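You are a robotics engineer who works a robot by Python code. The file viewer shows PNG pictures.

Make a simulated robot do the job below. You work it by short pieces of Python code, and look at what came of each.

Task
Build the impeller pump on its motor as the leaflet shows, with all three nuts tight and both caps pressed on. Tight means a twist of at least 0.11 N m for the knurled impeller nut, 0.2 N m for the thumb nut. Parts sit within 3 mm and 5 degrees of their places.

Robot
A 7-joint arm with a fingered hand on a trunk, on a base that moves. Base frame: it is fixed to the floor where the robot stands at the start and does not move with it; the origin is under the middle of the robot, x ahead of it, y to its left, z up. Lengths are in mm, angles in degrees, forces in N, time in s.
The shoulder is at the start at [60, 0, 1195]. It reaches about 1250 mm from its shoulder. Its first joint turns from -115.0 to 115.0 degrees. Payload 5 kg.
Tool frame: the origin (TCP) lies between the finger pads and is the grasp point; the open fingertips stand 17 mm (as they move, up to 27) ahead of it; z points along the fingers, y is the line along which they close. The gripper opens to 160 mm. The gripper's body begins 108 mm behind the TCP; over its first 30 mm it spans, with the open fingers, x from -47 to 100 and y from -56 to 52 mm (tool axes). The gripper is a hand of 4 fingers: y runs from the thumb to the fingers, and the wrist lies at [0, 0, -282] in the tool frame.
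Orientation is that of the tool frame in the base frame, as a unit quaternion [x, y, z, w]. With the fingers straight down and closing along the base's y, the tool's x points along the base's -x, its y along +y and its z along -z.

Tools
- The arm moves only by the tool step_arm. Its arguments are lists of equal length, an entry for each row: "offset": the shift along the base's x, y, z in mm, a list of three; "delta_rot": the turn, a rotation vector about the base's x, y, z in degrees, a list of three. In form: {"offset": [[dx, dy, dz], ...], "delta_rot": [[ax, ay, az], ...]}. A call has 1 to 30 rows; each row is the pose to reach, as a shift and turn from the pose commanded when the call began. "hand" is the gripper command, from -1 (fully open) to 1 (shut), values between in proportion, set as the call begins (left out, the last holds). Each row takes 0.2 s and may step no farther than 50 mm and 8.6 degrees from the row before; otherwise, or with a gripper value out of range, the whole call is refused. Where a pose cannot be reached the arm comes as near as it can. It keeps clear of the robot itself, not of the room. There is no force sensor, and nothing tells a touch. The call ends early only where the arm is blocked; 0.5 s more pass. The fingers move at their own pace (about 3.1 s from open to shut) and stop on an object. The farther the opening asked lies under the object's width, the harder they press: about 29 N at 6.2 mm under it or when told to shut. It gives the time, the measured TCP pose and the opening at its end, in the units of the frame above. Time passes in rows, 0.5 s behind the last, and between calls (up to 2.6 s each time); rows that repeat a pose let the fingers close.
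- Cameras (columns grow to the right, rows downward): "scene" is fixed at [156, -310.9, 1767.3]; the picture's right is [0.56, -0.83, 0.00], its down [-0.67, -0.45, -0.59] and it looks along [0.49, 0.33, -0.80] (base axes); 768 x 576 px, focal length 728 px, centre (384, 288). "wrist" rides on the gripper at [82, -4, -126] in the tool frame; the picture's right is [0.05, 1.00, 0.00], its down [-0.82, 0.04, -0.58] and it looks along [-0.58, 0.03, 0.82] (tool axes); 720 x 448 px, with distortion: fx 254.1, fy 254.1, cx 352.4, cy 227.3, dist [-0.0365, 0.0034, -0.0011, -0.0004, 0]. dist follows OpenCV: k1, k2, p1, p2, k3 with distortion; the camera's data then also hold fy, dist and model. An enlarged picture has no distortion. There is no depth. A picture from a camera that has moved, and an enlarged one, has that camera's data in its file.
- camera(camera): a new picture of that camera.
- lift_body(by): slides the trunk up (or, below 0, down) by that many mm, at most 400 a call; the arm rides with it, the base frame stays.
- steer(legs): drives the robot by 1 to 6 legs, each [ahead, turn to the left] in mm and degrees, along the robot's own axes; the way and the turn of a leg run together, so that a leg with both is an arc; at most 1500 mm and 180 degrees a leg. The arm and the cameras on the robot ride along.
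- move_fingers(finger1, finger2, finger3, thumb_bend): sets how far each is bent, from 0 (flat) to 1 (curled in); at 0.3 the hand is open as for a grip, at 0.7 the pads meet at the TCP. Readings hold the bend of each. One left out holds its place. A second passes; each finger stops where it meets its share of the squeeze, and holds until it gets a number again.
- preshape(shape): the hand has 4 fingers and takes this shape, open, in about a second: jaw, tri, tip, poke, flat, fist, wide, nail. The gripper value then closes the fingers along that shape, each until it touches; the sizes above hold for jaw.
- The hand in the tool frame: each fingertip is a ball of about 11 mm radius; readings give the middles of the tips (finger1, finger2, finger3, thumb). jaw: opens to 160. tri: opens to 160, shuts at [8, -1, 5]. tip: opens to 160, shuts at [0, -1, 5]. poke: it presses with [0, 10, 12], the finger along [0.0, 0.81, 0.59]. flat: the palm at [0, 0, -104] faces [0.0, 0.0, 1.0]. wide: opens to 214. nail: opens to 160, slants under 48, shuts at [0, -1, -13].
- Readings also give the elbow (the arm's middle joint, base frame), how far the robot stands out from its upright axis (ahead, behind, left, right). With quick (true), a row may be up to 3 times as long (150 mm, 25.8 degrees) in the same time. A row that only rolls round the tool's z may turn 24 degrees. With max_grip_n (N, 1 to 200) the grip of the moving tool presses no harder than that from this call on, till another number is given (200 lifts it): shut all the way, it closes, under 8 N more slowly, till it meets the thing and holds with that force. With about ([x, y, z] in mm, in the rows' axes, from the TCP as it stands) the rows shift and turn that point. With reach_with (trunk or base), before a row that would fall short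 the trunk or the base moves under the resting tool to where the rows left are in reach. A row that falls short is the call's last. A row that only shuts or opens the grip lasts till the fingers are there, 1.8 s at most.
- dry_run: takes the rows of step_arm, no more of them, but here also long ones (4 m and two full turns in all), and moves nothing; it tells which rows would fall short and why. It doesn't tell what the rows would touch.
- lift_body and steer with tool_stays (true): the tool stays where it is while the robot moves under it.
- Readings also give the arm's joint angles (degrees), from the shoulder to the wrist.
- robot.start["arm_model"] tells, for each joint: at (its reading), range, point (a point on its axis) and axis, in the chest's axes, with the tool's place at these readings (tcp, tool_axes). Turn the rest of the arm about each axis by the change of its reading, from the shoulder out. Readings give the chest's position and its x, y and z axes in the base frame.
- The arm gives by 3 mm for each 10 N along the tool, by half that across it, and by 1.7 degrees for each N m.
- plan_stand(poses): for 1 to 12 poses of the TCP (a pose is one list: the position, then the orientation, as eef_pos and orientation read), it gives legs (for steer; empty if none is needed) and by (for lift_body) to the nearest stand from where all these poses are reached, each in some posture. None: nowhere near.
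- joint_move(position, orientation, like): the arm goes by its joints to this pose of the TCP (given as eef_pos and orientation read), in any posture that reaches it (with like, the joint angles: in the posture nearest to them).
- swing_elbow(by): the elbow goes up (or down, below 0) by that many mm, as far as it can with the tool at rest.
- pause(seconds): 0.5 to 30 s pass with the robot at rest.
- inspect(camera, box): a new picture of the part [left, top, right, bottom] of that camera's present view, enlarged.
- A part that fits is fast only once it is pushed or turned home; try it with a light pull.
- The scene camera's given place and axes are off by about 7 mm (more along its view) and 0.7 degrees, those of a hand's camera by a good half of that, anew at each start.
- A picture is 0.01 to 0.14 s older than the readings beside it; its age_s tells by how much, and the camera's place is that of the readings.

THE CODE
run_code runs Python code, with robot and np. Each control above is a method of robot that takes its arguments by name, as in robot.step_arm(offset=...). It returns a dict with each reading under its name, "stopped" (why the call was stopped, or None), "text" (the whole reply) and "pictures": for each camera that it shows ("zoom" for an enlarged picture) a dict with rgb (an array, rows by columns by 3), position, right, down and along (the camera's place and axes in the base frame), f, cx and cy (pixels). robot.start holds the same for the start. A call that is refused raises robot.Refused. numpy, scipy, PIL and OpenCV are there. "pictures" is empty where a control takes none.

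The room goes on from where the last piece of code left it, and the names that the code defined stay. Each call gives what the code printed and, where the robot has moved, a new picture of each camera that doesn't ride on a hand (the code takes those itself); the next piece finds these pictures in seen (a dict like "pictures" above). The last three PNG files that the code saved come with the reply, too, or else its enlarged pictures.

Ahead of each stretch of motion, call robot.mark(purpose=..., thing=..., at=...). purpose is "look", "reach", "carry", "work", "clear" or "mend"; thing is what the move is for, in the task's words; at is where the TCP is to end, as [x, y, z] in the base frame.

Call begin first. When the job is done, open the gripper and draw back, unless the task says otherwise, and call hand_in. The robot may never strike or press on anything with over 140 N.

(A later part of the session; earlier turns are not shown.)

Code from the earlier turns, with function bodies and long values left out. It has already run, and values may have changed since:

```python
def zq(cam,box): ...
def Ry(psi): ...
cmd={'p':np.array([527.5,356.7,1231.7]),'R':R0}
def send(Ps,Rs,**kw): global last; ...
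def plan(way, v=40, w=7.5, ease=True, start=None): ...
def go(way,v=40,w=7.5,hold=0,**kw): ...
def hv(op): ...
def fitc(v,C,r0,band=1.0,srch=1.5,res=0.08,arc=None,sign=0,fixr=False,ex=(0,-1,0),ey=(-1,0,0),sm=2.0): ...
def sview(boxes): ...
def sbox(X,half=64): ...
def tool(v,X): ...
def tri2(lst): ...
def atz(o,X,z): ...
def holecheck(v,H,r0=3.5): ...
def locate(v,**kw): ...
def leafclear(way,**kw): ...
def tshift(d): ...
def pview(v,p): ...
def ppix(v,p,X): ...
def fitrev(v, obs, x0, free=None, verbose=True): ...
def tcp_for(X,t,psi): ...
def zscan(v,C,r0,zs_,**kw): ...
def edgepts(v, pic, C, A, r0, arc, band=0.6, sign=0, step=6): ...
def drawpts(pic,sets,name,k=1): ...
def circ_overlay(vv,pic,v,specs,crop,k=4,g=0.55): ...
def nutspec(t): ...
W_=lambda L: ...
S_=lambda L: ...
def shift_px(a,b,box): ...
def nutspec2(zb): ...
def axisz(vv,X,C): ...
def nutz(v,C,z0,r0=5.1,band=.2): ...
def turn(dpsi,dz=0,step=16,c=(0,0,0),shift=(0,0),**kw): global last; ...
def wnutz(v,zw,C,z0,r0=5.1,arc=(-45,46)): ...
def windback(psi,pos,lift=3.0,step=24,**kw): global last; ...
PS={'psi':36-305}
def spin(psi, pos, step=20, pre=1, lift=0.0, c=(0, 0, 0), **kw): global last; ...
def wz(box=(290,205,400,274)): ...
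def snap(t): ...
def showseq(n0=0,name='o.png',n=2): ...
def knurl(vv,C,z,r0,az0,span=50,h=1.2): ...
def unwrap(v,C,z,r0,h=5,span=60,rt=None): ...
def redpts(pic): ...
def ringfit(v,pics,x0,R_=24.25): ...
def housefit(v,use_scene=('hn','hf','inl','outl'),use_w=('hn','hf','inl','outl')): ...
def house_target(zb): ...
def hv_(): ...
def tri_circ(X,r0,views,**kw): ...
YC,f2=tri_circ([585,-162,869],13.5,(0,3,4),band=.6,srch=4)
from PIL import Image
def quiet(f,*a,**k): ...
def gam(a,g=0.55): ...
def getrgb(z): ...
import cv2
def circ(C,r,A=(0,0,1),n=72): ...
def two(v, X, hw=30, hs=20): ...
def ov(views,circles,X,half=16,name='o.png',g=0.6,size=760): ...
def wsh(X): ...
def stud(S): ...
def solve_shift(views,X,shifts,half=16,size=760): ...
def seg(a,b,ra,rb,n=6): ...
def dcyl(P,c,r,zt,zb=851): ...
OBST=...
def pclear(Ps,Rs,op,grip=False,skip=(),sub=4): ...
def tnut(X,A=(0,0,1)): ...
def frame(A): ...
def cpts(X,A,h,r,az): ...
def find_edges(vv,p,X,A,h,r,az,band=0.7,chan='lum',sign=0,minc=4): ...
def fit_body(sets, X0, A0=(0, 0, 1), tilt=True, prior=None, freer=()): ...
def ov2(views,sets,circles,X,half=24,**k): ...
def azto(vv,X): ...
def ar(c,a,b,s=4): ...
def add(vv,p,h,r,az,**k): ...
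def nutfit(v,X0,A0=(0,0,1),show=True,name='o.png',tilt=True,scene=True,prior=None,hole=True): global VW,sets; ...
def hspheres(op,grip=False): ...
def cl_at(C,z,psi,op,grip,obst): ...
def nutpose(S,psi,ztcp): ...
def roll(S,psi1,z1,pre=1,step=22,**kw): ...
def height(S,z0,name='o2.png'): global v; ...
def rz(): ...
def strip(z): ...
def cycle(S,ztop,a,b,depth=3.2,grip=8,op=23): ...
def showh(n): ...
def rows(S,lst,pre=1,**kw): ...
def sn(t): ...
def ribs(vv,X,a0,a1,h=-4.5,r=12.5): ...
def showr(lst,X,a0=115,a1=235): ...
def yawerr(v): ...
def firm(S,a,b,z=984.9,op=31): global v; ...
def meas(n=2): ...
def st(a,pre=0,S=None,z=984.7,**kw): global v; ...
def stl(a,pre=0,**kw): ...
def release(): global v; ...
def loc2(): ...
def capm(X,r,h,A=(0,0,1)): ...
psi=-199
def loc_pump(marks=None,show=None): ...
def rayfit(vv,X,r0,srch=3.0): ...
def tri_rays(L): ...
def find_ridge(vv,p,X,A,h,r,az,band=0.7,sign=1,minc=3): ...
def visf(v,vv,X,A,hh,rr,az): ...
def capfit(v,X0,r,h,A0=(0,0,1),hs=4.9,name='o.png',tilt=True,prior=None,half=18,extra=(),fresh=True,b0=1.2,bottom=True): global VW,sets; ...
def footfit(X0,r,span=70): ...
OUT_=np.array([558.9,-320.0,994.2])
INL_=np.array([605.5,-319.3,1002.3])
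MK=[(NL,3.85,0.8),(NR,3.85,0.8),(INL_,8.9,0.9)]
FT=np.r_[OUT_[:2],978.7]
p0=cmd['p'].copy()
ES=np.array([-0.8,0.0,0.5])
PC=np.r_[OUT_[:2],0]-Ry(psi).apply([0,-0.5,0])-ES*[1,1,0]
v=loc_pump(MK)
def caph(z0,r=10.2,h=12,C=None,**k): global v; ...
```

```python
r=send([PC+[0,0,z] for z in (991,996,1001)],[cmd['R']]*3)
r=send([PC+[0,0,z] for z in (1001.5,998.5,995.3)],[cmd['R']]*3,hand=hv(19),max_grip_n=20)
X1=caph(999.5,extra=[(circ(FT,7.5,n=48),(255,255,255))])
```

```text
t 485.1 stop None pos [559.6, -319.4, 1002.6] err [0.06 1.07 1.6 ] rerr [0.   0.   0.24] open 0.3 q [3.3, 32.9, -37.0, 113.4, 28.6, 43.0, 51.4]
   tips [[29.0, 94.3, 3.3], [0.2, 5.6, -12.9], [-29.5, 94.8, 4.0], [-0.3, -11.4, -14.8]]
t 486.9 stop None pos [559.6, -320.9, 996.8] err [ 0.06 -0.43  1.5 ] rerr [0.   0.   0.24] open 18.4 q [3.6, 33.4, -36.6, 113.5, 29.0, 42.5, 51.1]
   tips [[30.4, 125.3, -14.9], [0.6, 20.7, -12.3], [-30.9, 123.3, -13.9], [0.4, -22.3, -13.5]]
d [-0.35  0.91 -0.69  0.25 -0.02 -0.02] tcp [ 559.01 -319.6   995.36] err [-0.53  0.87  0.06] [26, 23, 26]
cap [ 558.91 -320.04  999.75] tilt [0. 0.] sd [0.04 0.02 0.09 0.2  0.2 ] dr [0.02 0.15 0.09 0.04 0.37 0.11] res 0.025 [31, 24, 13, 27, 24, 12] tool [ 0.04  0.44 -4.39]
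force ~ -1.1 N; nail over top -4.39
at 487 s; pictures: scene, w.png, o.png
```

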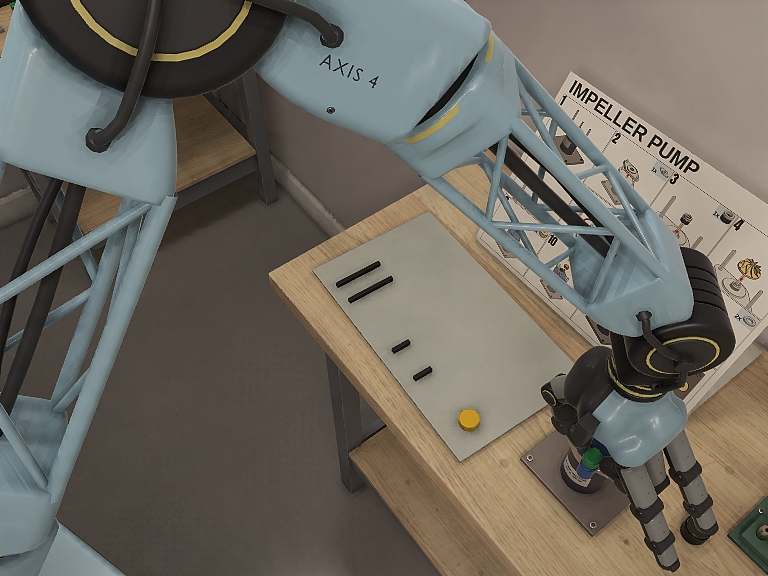

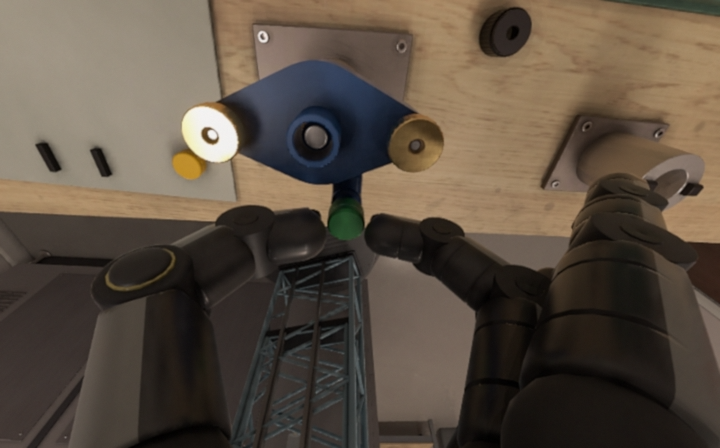

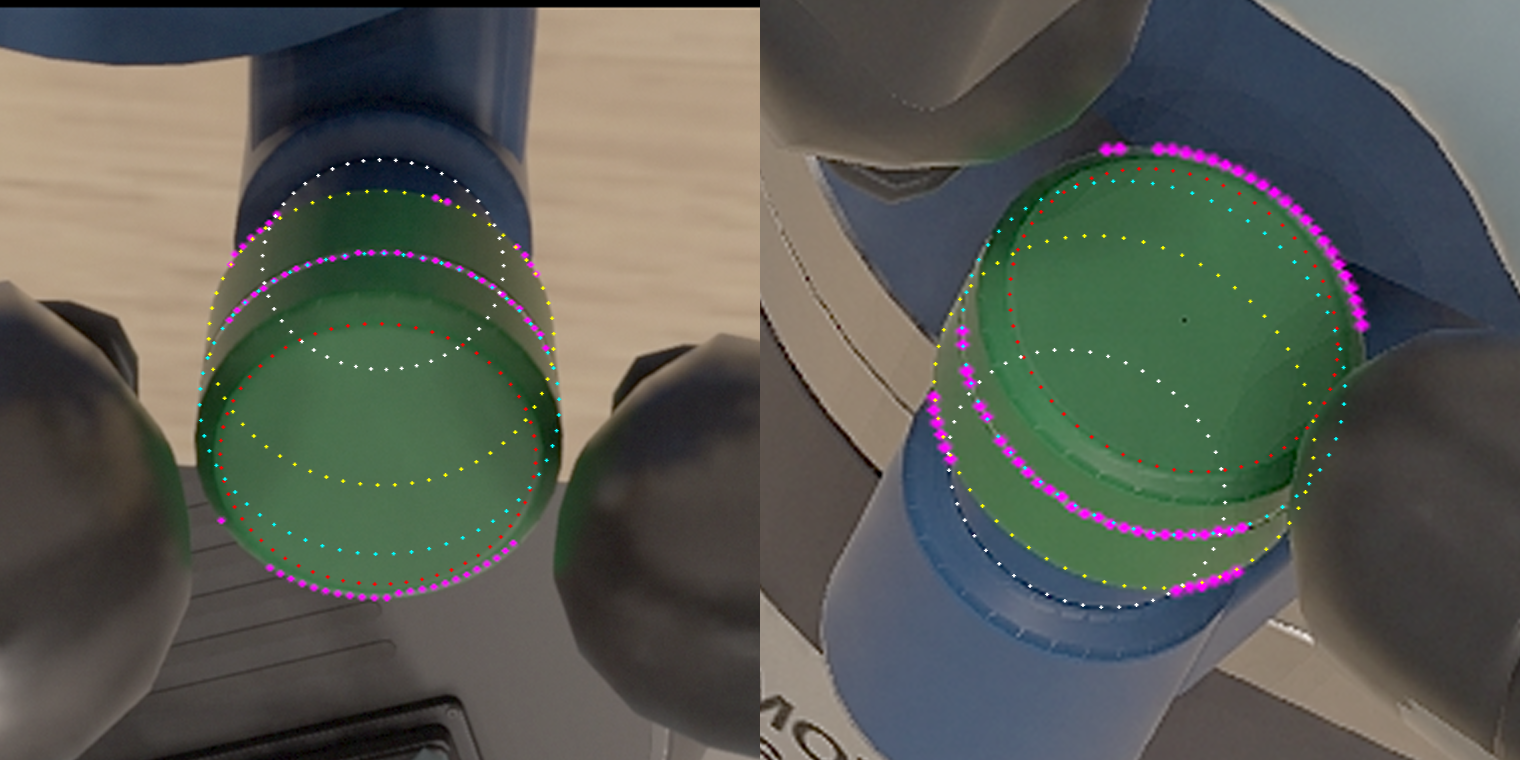

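```python
p0=cmd['p'].copy()
r=send([p0,p0,p0+[0,0,0.8],p0+[0,0,1.6]],[cmd['R']]*4,hand=1,max_grip_n=3)
X1=caph(999.9,extra=[(circ(FT,7.5,n=48),(255,255,255))])
```

```text
t 488.3 stop None pos [561.0, -320.7, 996.9] err [ 1.46 -0.23  0.  ] rerr [-0.02 -0.11  0.24] open 11.3 q [3.6, 33.3, -36.6, 113.5, 29.0, 42.5, 51.1]
   tips [[30.5, 110.8, -4.1], [0.1, 17.4, -11.1], [-30.3, 112.1, -6.0], [0.0, -19.4, -14.0]]
d [ 0.23 -0.51 -1.62  0.21 -0.03  0.07] tcp [ 558.75 -320.12  996.01] err [-0.79  0.35 -0.89] [26, 22, 26]
cap [ 558.91 -320.05  999.57] tilt [0. 0.] sd [0.05 0.02 0.1  0.2  0.2 ] dr [-0.01  0.14  0.08 -0.04  0.1   0.06] res 0.032 [30, 16, 15, 25, 13, 13] tool [ 0.13 -0.13 -3.56]
force ~ -4.3 N; nail over top -3.56
at 488 s; pictures: scene, w.png, o.png
```

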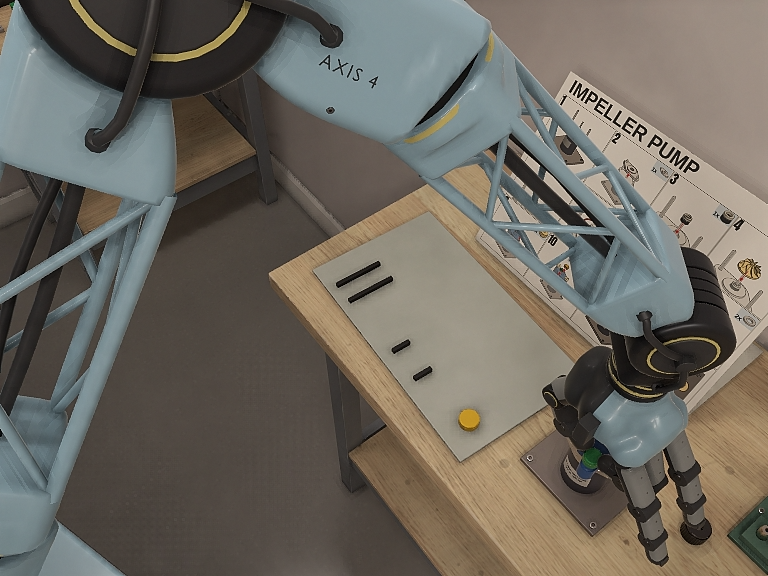

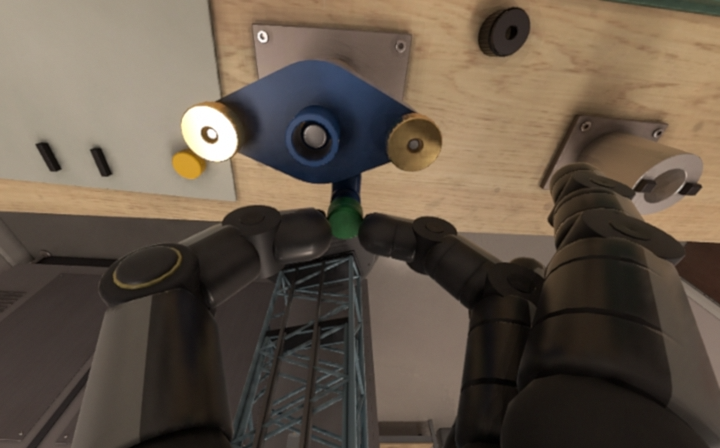

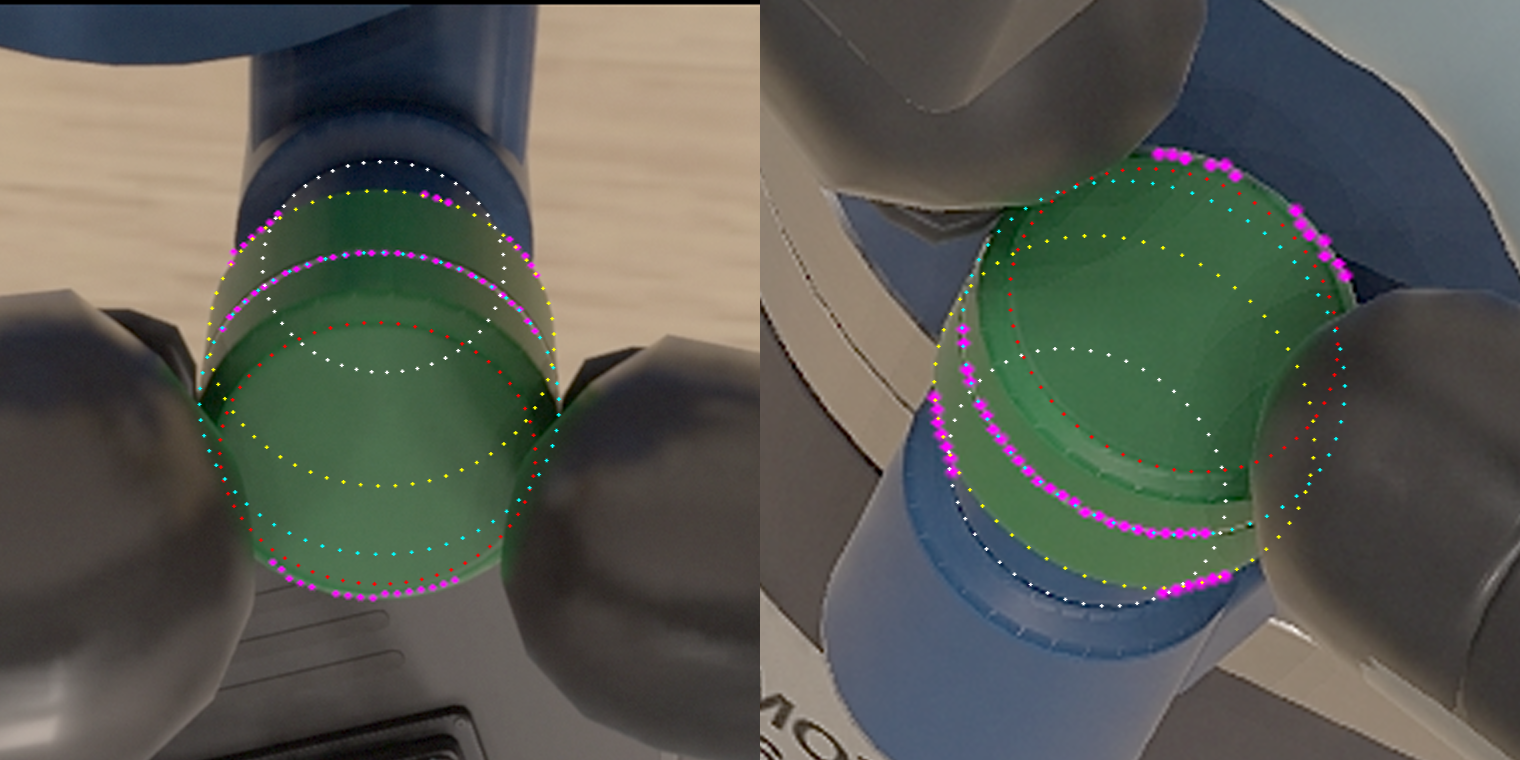

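```python
OBST['outlet']=(OUT_,10.3,999.7)
psi=-110
tgt=np.array([YC[0],YC[1],876.5])-Ry(psi).apply([0,-0.7,0])-np.array([-1.6,-0.2,1.0])
p0=cmd['p'].copy()
way=[(p0+[0,0,12],None),(p0+[2,12,30],Ry(-194)),(np.array([578,-215,1020.]),Ry(-135)),(tgt+[-2,-8,90],Ry(-112)),(tgt+[0,0,20],Ry(psi)),(tgt,Ry(psi))]
Ps,Rs=plan(way,v=36,w=8)
c=pclear(Ps,Rs,29,skip=('outlet',)); print(len(Ps),leafclear(way),c,YC)
if c[0]>6 and leafclear(way)>15:
    robot.mark(purpose='clear',thing='green cap',at=[float(x) for x in p0+[0,0,12]])
    r=send([p0],[cmd['R']],hand=hv(29.5),max_grip_n=20)
    robot.mark(purpose='reach',thing='yellow cap',at=[float(x) for x in tgt])
    r=go(way,v=36,w=8)
    PS['psi']=psi
    v=loc2()
    Xc=np.array([YC[0],YC[1],869.4])
    X1,A1=capfit(v,Xc,14.15,12,tilt=False,half=24)
```

```text
16 90.2 (19.2, 'h4', 1, [0.0, -28.0, -14.0]) [ 586.54 -159.04  868.69]
t 489.9 stop None pos [559.6, -319.9, 998.6] err [0.06 0.57 1.7 ] rerr [-0.02 -0.11  0.24] open 29.2 q [3.6, 33.2, -36.7, 113.5, 28.9, 42.6, 51.2]
   tips [[29.9, 125.7, -15.0], [-0.6, 25.7, -11.6], [-29.2, 124.3, -14.3], [0.3, -28.2, -14.1]]
t 493.6 stop None pos [588.1, -157.4, 874.4] err [-0.7   1.68 -1.1 ] rerr [ 0.16 -0.03 -0.36] open 29.7 q [7.9, 37.7, -10.4, 120.6, 16.5, 23.1, -11.2]
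   tips [[30.2, 122.7, -11.9], [-0.6, 25.7, -11.6], [-30.6, 125.5, -15.2], [0.3, -28.2, -14.1]]
tcp by cam [ 586.88 -158.25  875.82] err [-1.92  0.83  0.32] rerr [-0.01 -0.   -0.25]
located n 10 d [-0.45  0.76 -0.45  0.04  0.03 -0.02] sd [0.39 0.37 0.51] rms 0.80 tcp [ 586.35 -157.38  875.32] err [-2.45  1.7  -0.18] rerr [ 0.03  0.02 -0.27]
cap [ 586.59 -158.81  869.36] tilt [0. 0.] sd [0.03 0.04 0.1  0.2  0.2 ] dr [ 0.08  0.07  0.1  -0.01  0.14 -0.04] res 0.025 [15, 28, 31, 18, 7, 23] tool [-1.26  0.72  5.95]
at 494 s; pictures: scene, w.png, o.png
```

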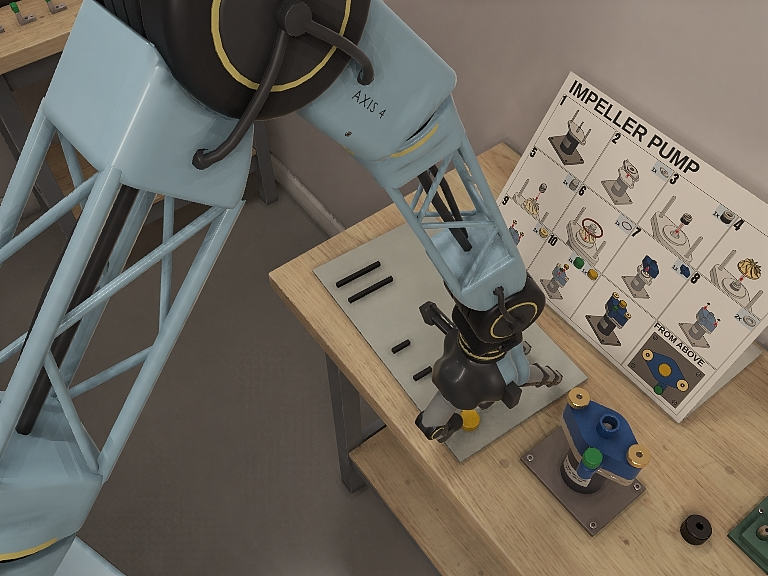

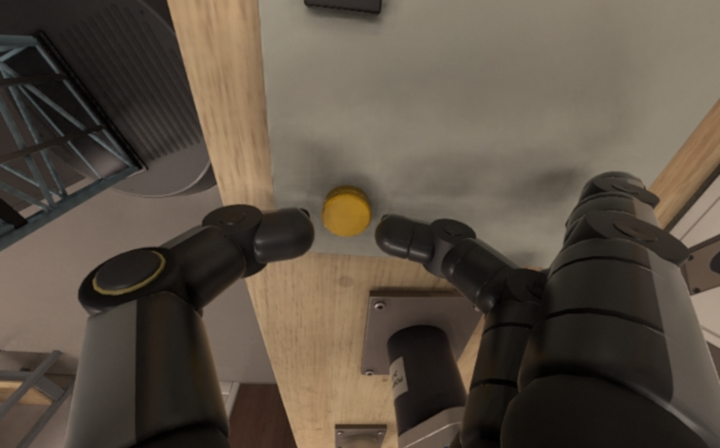

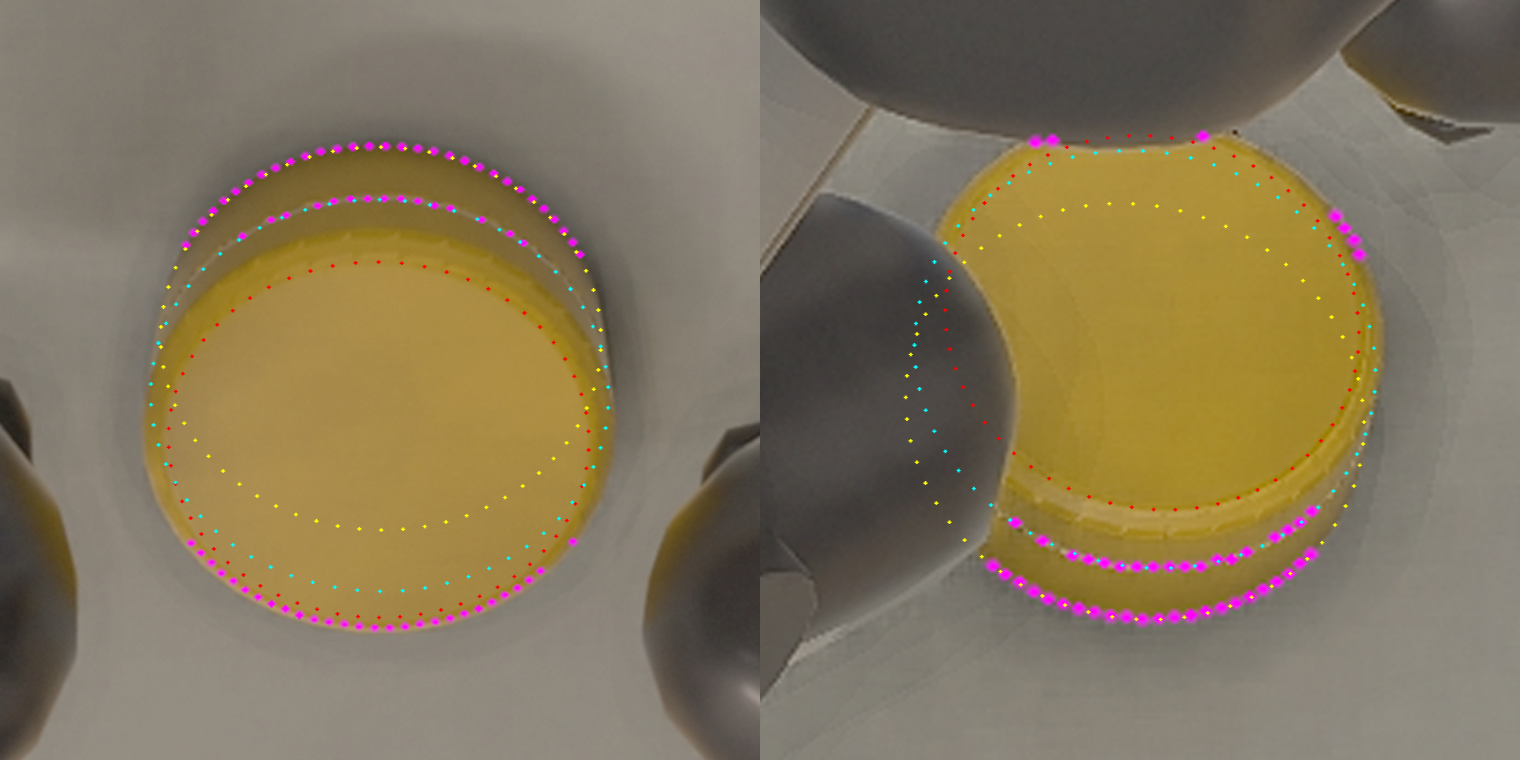

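```python
t=tool(v,X1)
r=go([(cmd['p']+tshift([t[0]*0.85,(t[1]+0.6)*0.85,t[2]+4.6]),None)],v=4)
v=loc2()
X1,A1=capfit(v,X1,14.15,12,tilt=False,half=24,prior=[1,1,0.1])
a=zq('scene',[582,285,654,339]); b=zq('scene',[555,395,659,473])
Image.fromarray(np.hstack([gam(a['rgb'],.8),gam(b['rgb'],.7)])).save('c.png')
```

```text
t 495.0 stop None pos [589.6, -159.2, 864.4] err [ 0.11  1.27 -0.55] rerr [ 0.09  0.07 -0.36] open 29.7 q [8.5, 38.8, -9.9, 120.1, 16.7, 22.4, -11.5]
   tips [[30.2, 122.7, -11.9], [-0.6, 25.7, -11.6], [-30.6, 125.5, -15.2], [0.3, -28.2, -14.1]]
tcp by cam [ 587.79 -160.06  864.54] err [-1.7   0.41 -0.41] rerr [ 0.1  -0.06 -0.34]
located n 9 d [ 0.25  0.4   0.57 -0.07  0.02  0.03] sd [0.38 0.38 0.53] rms 0.14 tcp [ 588.05 -159.82  865.21] err [-1.44  0.65  0.26] rerr [ 0.03 -0.05 -0.31]
cap [ 586.52 -158.84  869.68] tilt [0. 0.] sd [0.03 0.05 0.07 0.2  0.2 ] dr [0.02 0.06 0.03 0.05 0.21 0.01] res 0.027 [21, 25, 31, 15, 3, 19] tool [ 0.39 -1.77 -4.47]
at 495 s; pictures: scene, w.png, o.png, c.png
```

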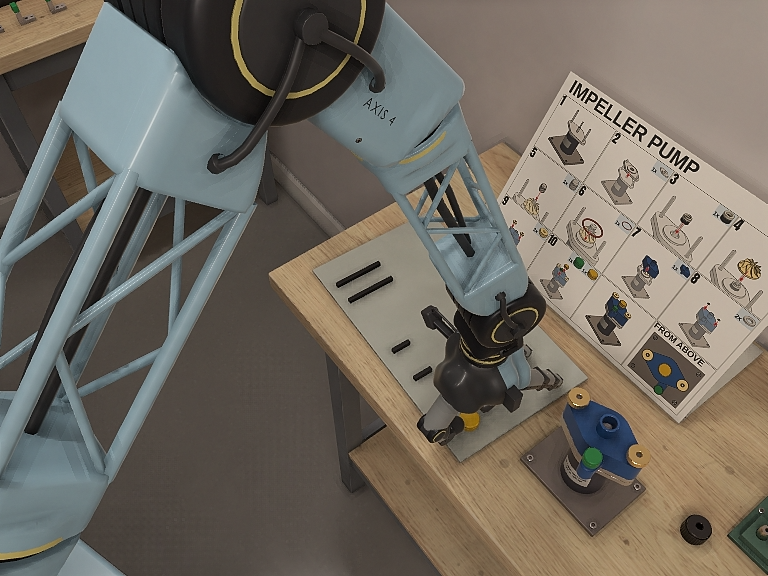

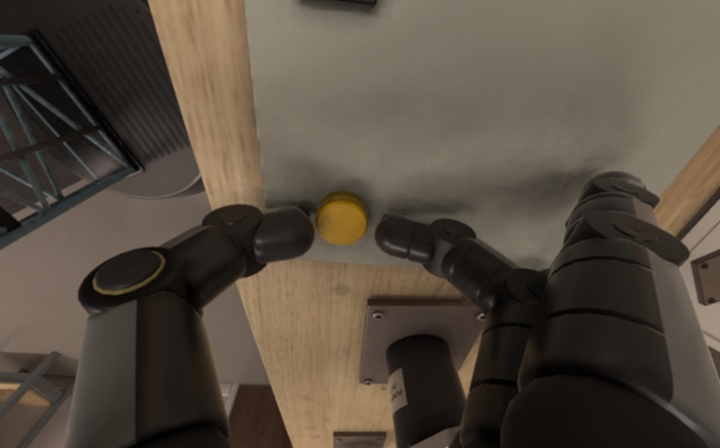

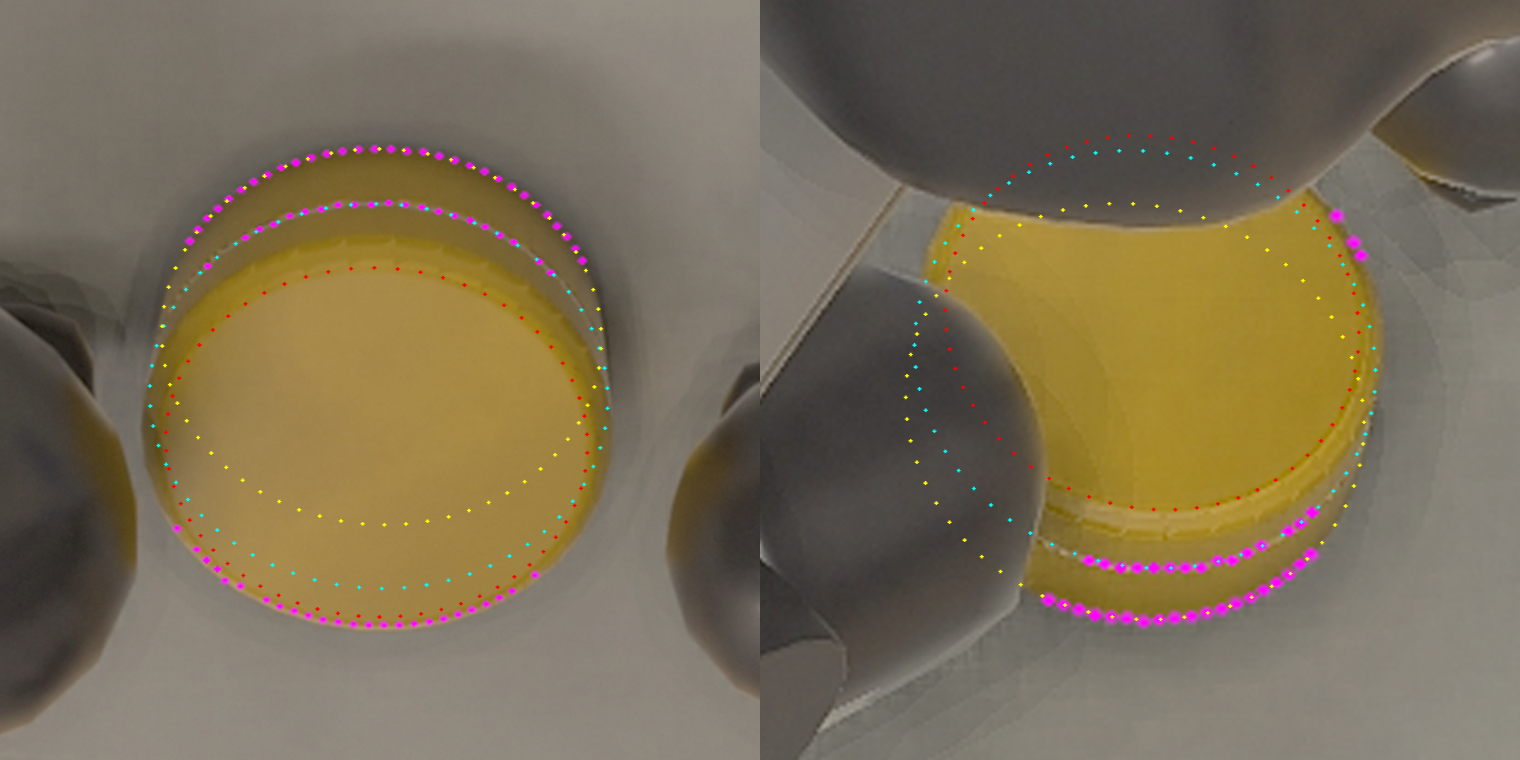

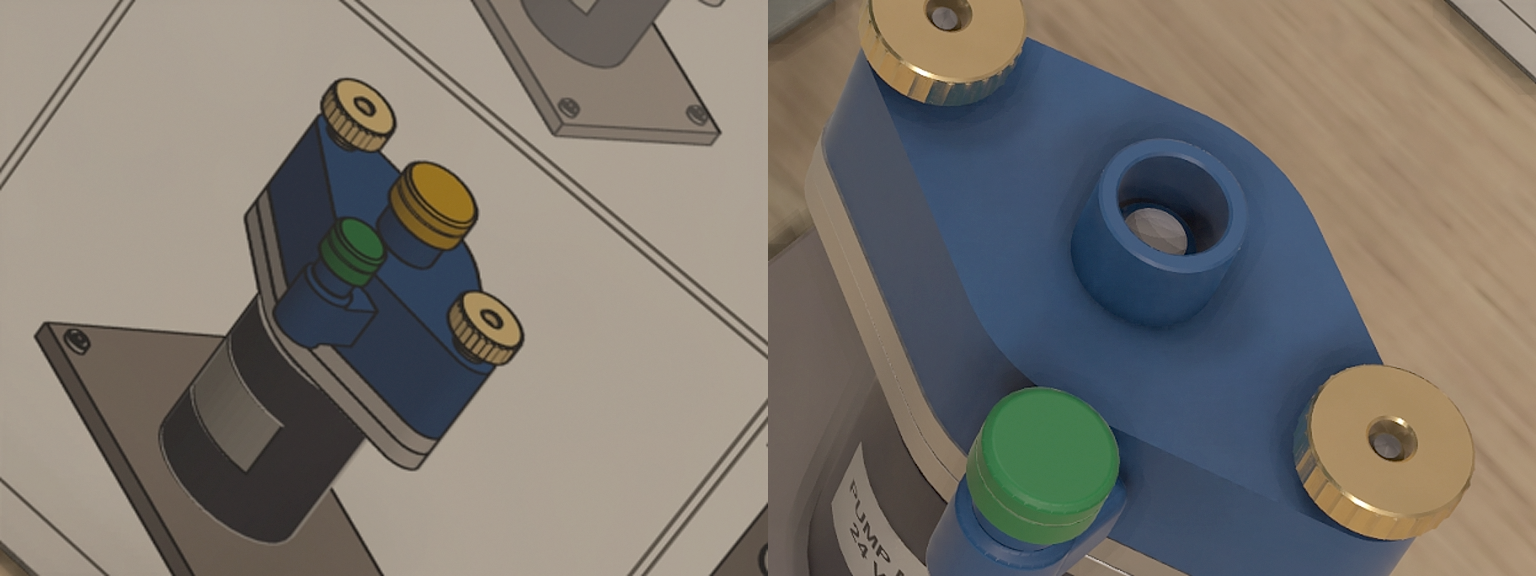

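```python
sv=sview([sbox(INL_,48)])
for r0 in (8.45,11.3):
    o=fitc(sv,INL_,r0,band=0.4,srch=1.0); print(r0,o['X'].round(2),round(o['r'],2),round(o['s'],2))
za=rz()
r=go([(cmd['p'],None)],hold=2,hand=1,max_grip_n=6)
zb=rz()
if 16<r['opening']<23:
    robot.mark(purpose='carry',thing='yellow cap',at=[607,-319,1014])
    p0=cmd['p'].copy()
    r=send([p0+np.array([0,0,d]) for d in (4,10,18,26,34)],[cmd['R']]*5)
zc=rz()
Image.fromarray(np.hstack([cv2.resize(gam(z['rgb'][50:380,190:510]),None,fx=1.7,fy=1.7,interpolation=cv2.INTER_CUBIC) for z in (za,zb,zc)])).save('c.png')
```

```text
8.45 [ 605.31 -319.47 1002.3 ] 8.44 0.4
11.3 [ 605.3  -319.48 1002.3 ] 11.48 0.32
t 496.7 stop None pos [589.3, -159.7, 866.0] err [-0.19  0.77  1.05] rerr [ 0.07 -0.09 -0.36] open 19.1 q [8.5, 38.7, -9.9, 120.2, 16.7, 22.3, -11.5]
   tips [[30.6, 104.9, -0.5], [0.6, 18.8, -12.1], [-30.1, 104.7, -0.1], [-0.2, -24.8, -13.9]]
t 498.1 stop None pos [589.9, -160.0, 899.3] err [0.41 0.47 0.35] rerr [ 0.16 -0.03 -0.36] open 19.1 q [7.4, 35.3, -11.4, 120.2, 15.5, 25.8, -10.4]
   tips [[30.3, 95.4, 3.7], [0.6, 18.8, -12.1], [-29.8, 95.1, 3.7], [-0.2, -24.8, -13.9]]
at 498 s; pictures: scene, c.png
```

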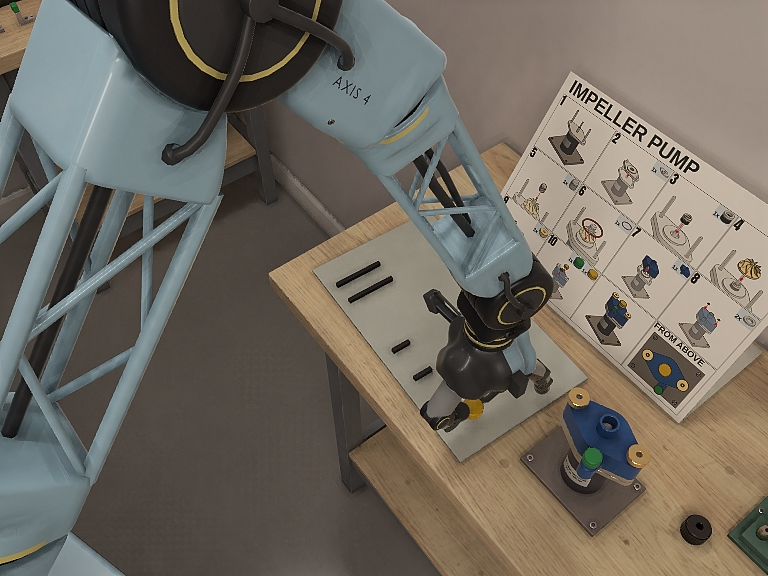

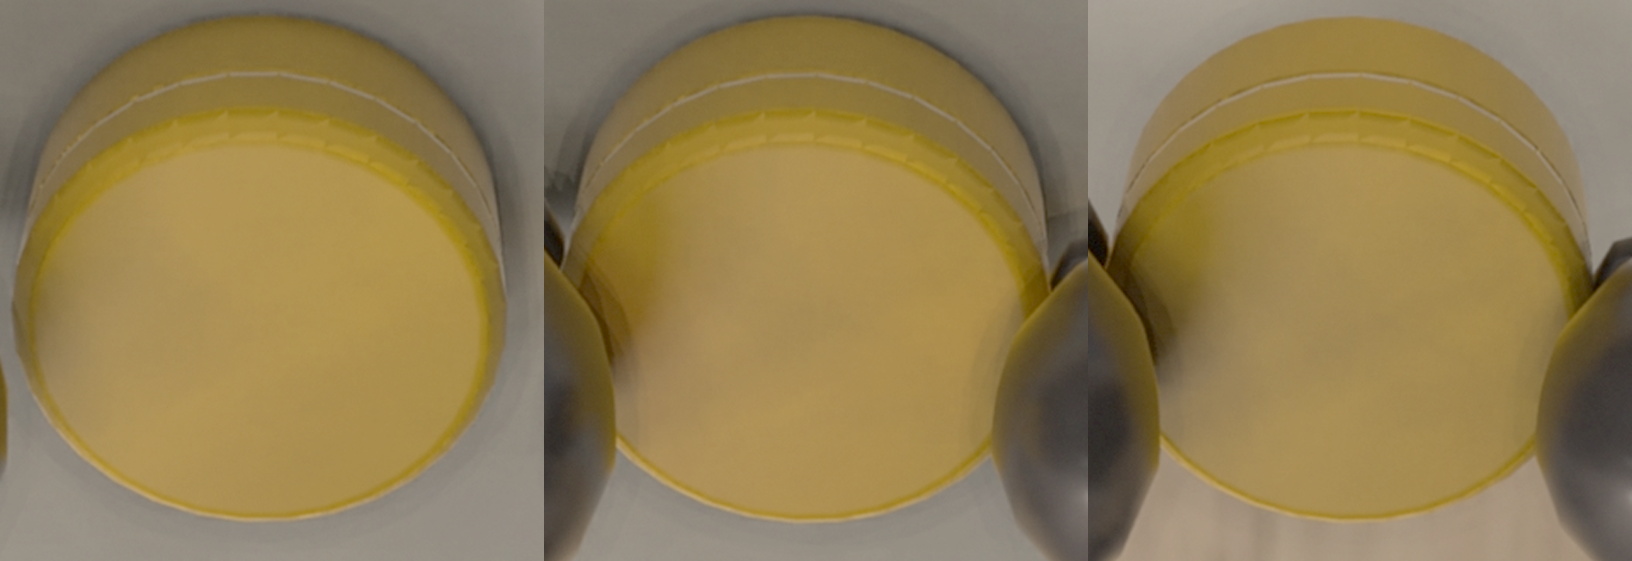

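```python
INL_=np.array([605.35,-319.45,1002.3])
tC=np.array([0.35,-1.75,-4.3])
psi=-158
E3=np.array([-1.8,0.0,0.6])
tgt=INL_-Ry(psi).apply([tC[0],tC[1],0])-E3+np.array([0,0,7.7+3.5])
way=[(np.array([591,-168,985.]),Ry(-118)),(np.array([597,-225,1035.]),Ry(-136)),(tgt+np.array([-1,18,22]),Ry(-156)),(tgt+np.array([0,0,10]),Ry(psi)),(tgt,Ry(psi))]
Ps,Rs=plan(way,v=32,w=7.5)
c=pclear(Ps,Rs,19,True,skip=('inlet',))
print(len(Ps),leafclear(way),c)
if c[0]>6 and leafclear(way)>15:
    robot.mark(purpose='carry',thing='yellow cap',at=[float(x) for x in tgt])
    r=go(way,v=32,w=7.5)
    PS['psi']=psi
    v=loc2()
    FI=np.r_[INL_[:2],982.8]
    X1,A1=capfit(v,v['P']+v['T'].apply(tC),14.15,12,half=28,extra=[(circ(FI,11.5,n=60),(255,255,255))])
    print('bottom-inlet',X1-12*A1-INL_)
```

```text
11 106.2 (7.6, 'SL', 5, [-30.0, 95.0, 5.0])
t 500.8 stop None pos [606.9, -321.1, 1012.1] err [-0.58  0.1  -0.8 ] rerr [0.18 0.27 0.15] open 19.0 q [8.6, 33.5, -28.5, 106.6, 21.7, 45.5, 19.3]
   tips [[30.3, 95.4, 3.7], [0.6, 18.8, -12.1], [-29.8, 95.1, 3.7], [-0.2, -24.8, -13.9]]
tcp by cam [ 606.7  -322.76 1011.93] err [-0.78 -1.56 -0.97] rerr [0.06 0.2  0.13]
located n 13 d [-0.91  0.92  0.63  0.02  0.06 -0.01] sd [0.5  0.45 0.27] rms 0.53 tcp [ 605.66 -321.79 1012.62] err [-1.82 -0.58 -0.28] rerr [0.08 0.26 0.12]
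cap [ 605.33 -320.06 1016.81] tilt [0.4 1. ] sd [0.06 0.05 0.1  0.01 0.01] dr [-0.11  0.3   0.1   0.15  0.29  0.02] res 0.028 [15, 22, 31, 15, 19, 29] tool [ 0.33 -1.74 -4.19]
bottom-inlet [-0.1  -0.82  2.51]
at 501 s; pictures: scene, w.png, o.png
```

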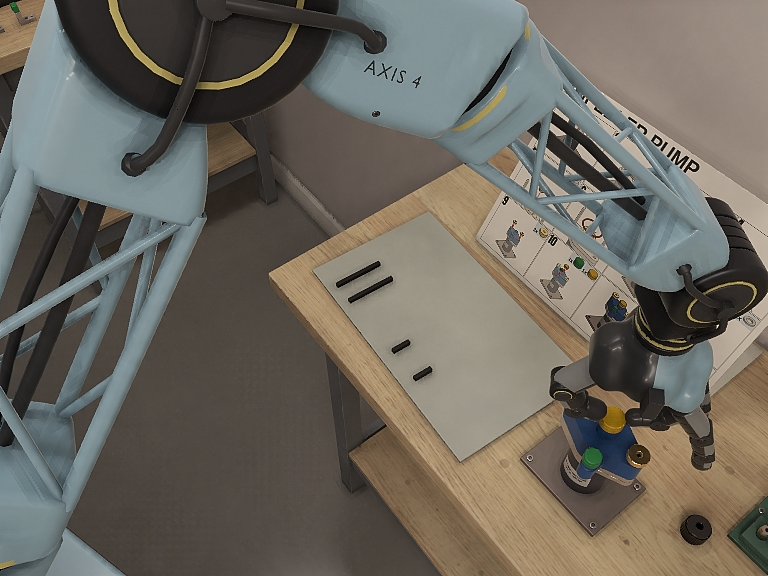

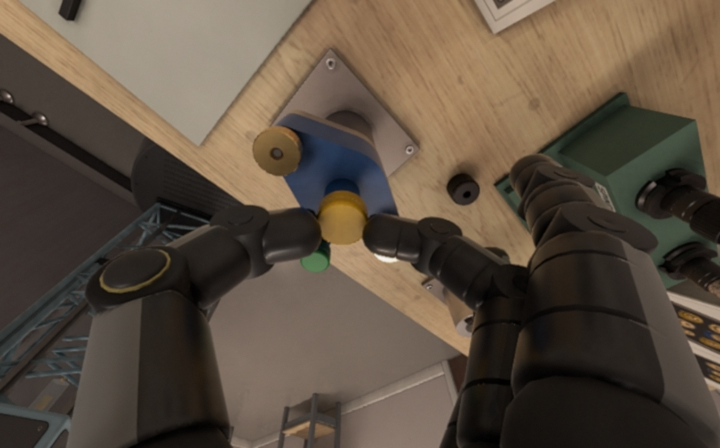

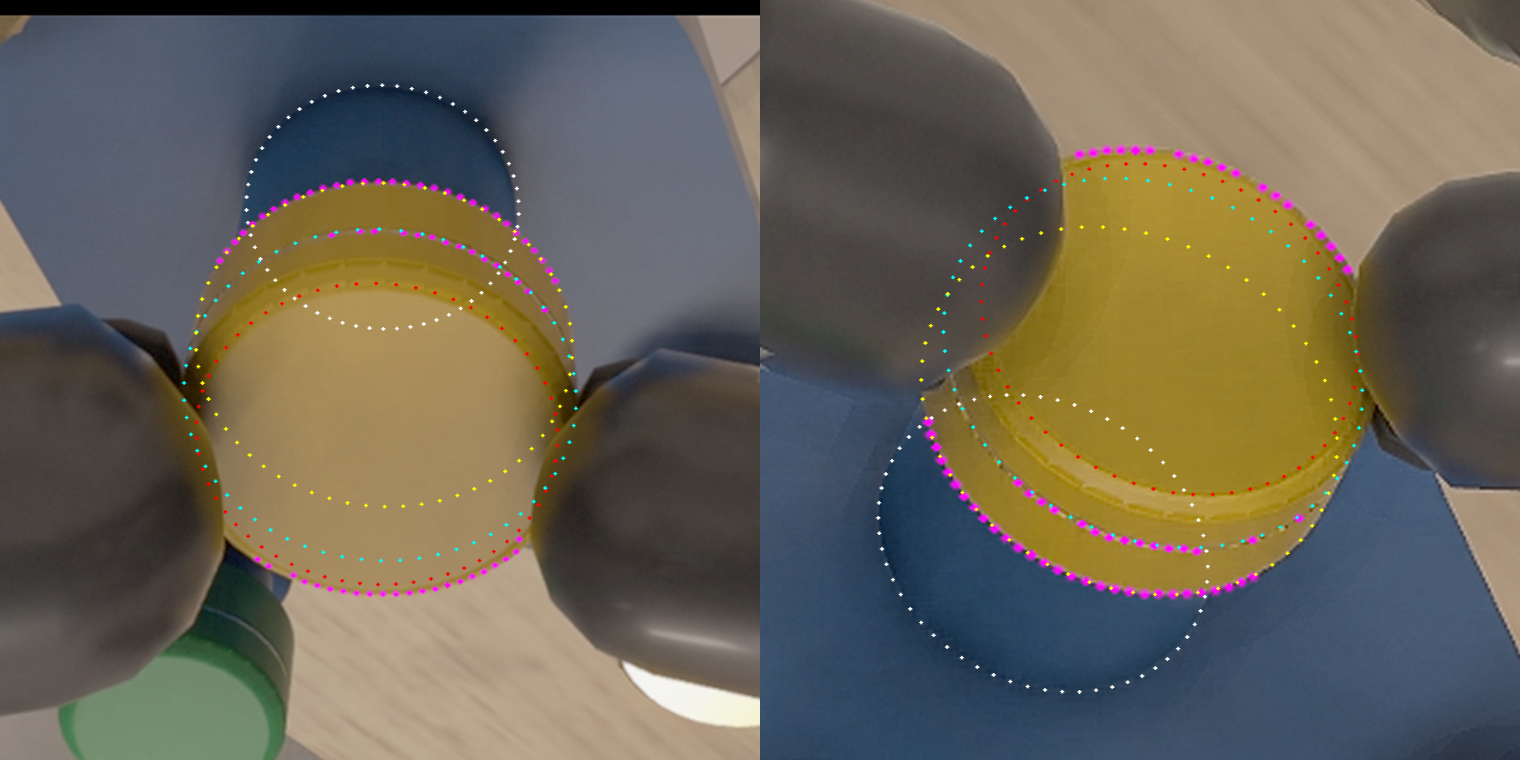

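```python
tC=tool(v,X1)
p0=cmd['p'].copy()
r=send([p0+[0.1,0.7,d] for d in (-0.8,-2.0,-3.3,-4.6,-5.6)],[cmd['R']]*5)
v=loc2()
X1,A1=capfit(v,v['P']+v['T'].apply(tC),14.15,12,half=28,extra=[(circ(FI,11.5,n=60),(255,255,255))])
B=X1-12*A1-INL_; print('bottom-inlet',B)
if B[2]<-2 and np.degrees(np.hypot(*A1[:2]))<3.5:
    dz=-5.1-B[2]
    p0=cmd['p'].copy()
    r=send([p0+[-B[0]*0.5,-B[1]*0.5,d] for d in (dz/2,dz)],[cmd['R']]*2)
    v=loc2()
    X1,A1=capfit(v,v['P']+v['T'].apply(tC),14.15,12,half=28,extra=[(circ(FI,11.5,n=60),(255,255,255))],name='o2.png')
    print('bottom-inlet',X1-12*A1-INL_)
```

```text
t 502.2 stop None pos [607.5, -320.7, 1007.0] err [-0.08 -0.2  -0.3 ] rerr [0.07 0.25 0.26] open 19.0 q [8.7, 33.8, -28.3, 106.8, 21.9, 44.9, 19.2]
   tips [[30.3, 95.4, 3.7], [0.6, 18.8, -12.1], [-29.8, 95.1, 3.7], [-0.2, -24.8, -13.9]]
tcp by cam [ 607.02 -320.94 1006.67] err [-0.56 -0.44 -0.63] rerr [-0.03  0.12  0.2 ]
located n 11 d [-0.99  0.45  0.93 -0.02  0.08 -0.06] sd [0.5  0.47 0.3 ] rms 0.68 tcp [ 605.82 -320.45 1007.73] err [-1.77  0.05  0.43] rerr [-0.05  0.2   0.14]
cap [ 605.44 -319.   1011.66] tilt [2.6 0.2] sd [0.06 0.05 0.13 0.01 0.01] dr [-0.23  0.18  0.25 -0.    0.   -0.35] res 0.034 [9, 23, 31, 17, 0, 29] tool [ 0.19 -1.49 -3.93]
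bottom-inlet [-0.45  0.41 -2.63]
t 503.0 stop None pos [607.9, -320.3, 1005.8] err [0.09 0.41 0.97] rerr [0.07 0.25 0.15] open 19.0 q [8.7, 34.0, -28.2, 106.8, 21.9, 44.8, 19.2]
   tips [[30.3, 95.4, 3.7], [0.6, 18.8, -12.1], [-29.8, 95.1, 3.7], [-0.2, -24.8, -13.9]]
tcp by cam [ 606.6  -321.91 1006.82] err [-1.21 -1.2   2.  ] rerr [0.07 0.13 0.18]
located n 11 d [-0.45  1.14 -0.36  0.02  0.02 -0.04] sd [0.5  0.48 0.31] rms 0.86 tcp [ 606.07 -320.67 1006.48] err [-1.73  0.04  1.65] rerr [0.09 0.15 0.14]
cap [ 605.85 -318.86 1010.76] tilt [2.4 1.9] sd [0.07 0.04 0.12 0.01 0.01] dr [-0.18  0.17  0.18  0.2   0.4  -0.03] res 0.03 [9, 22, 31, 18, 9, 29] tool [ 0.46 -1.77 -4.28]
bottom-inlet [-0.01  0.19 -3.52]
at 503 s; pictures: scene, o.png, w.png, o2.png
```

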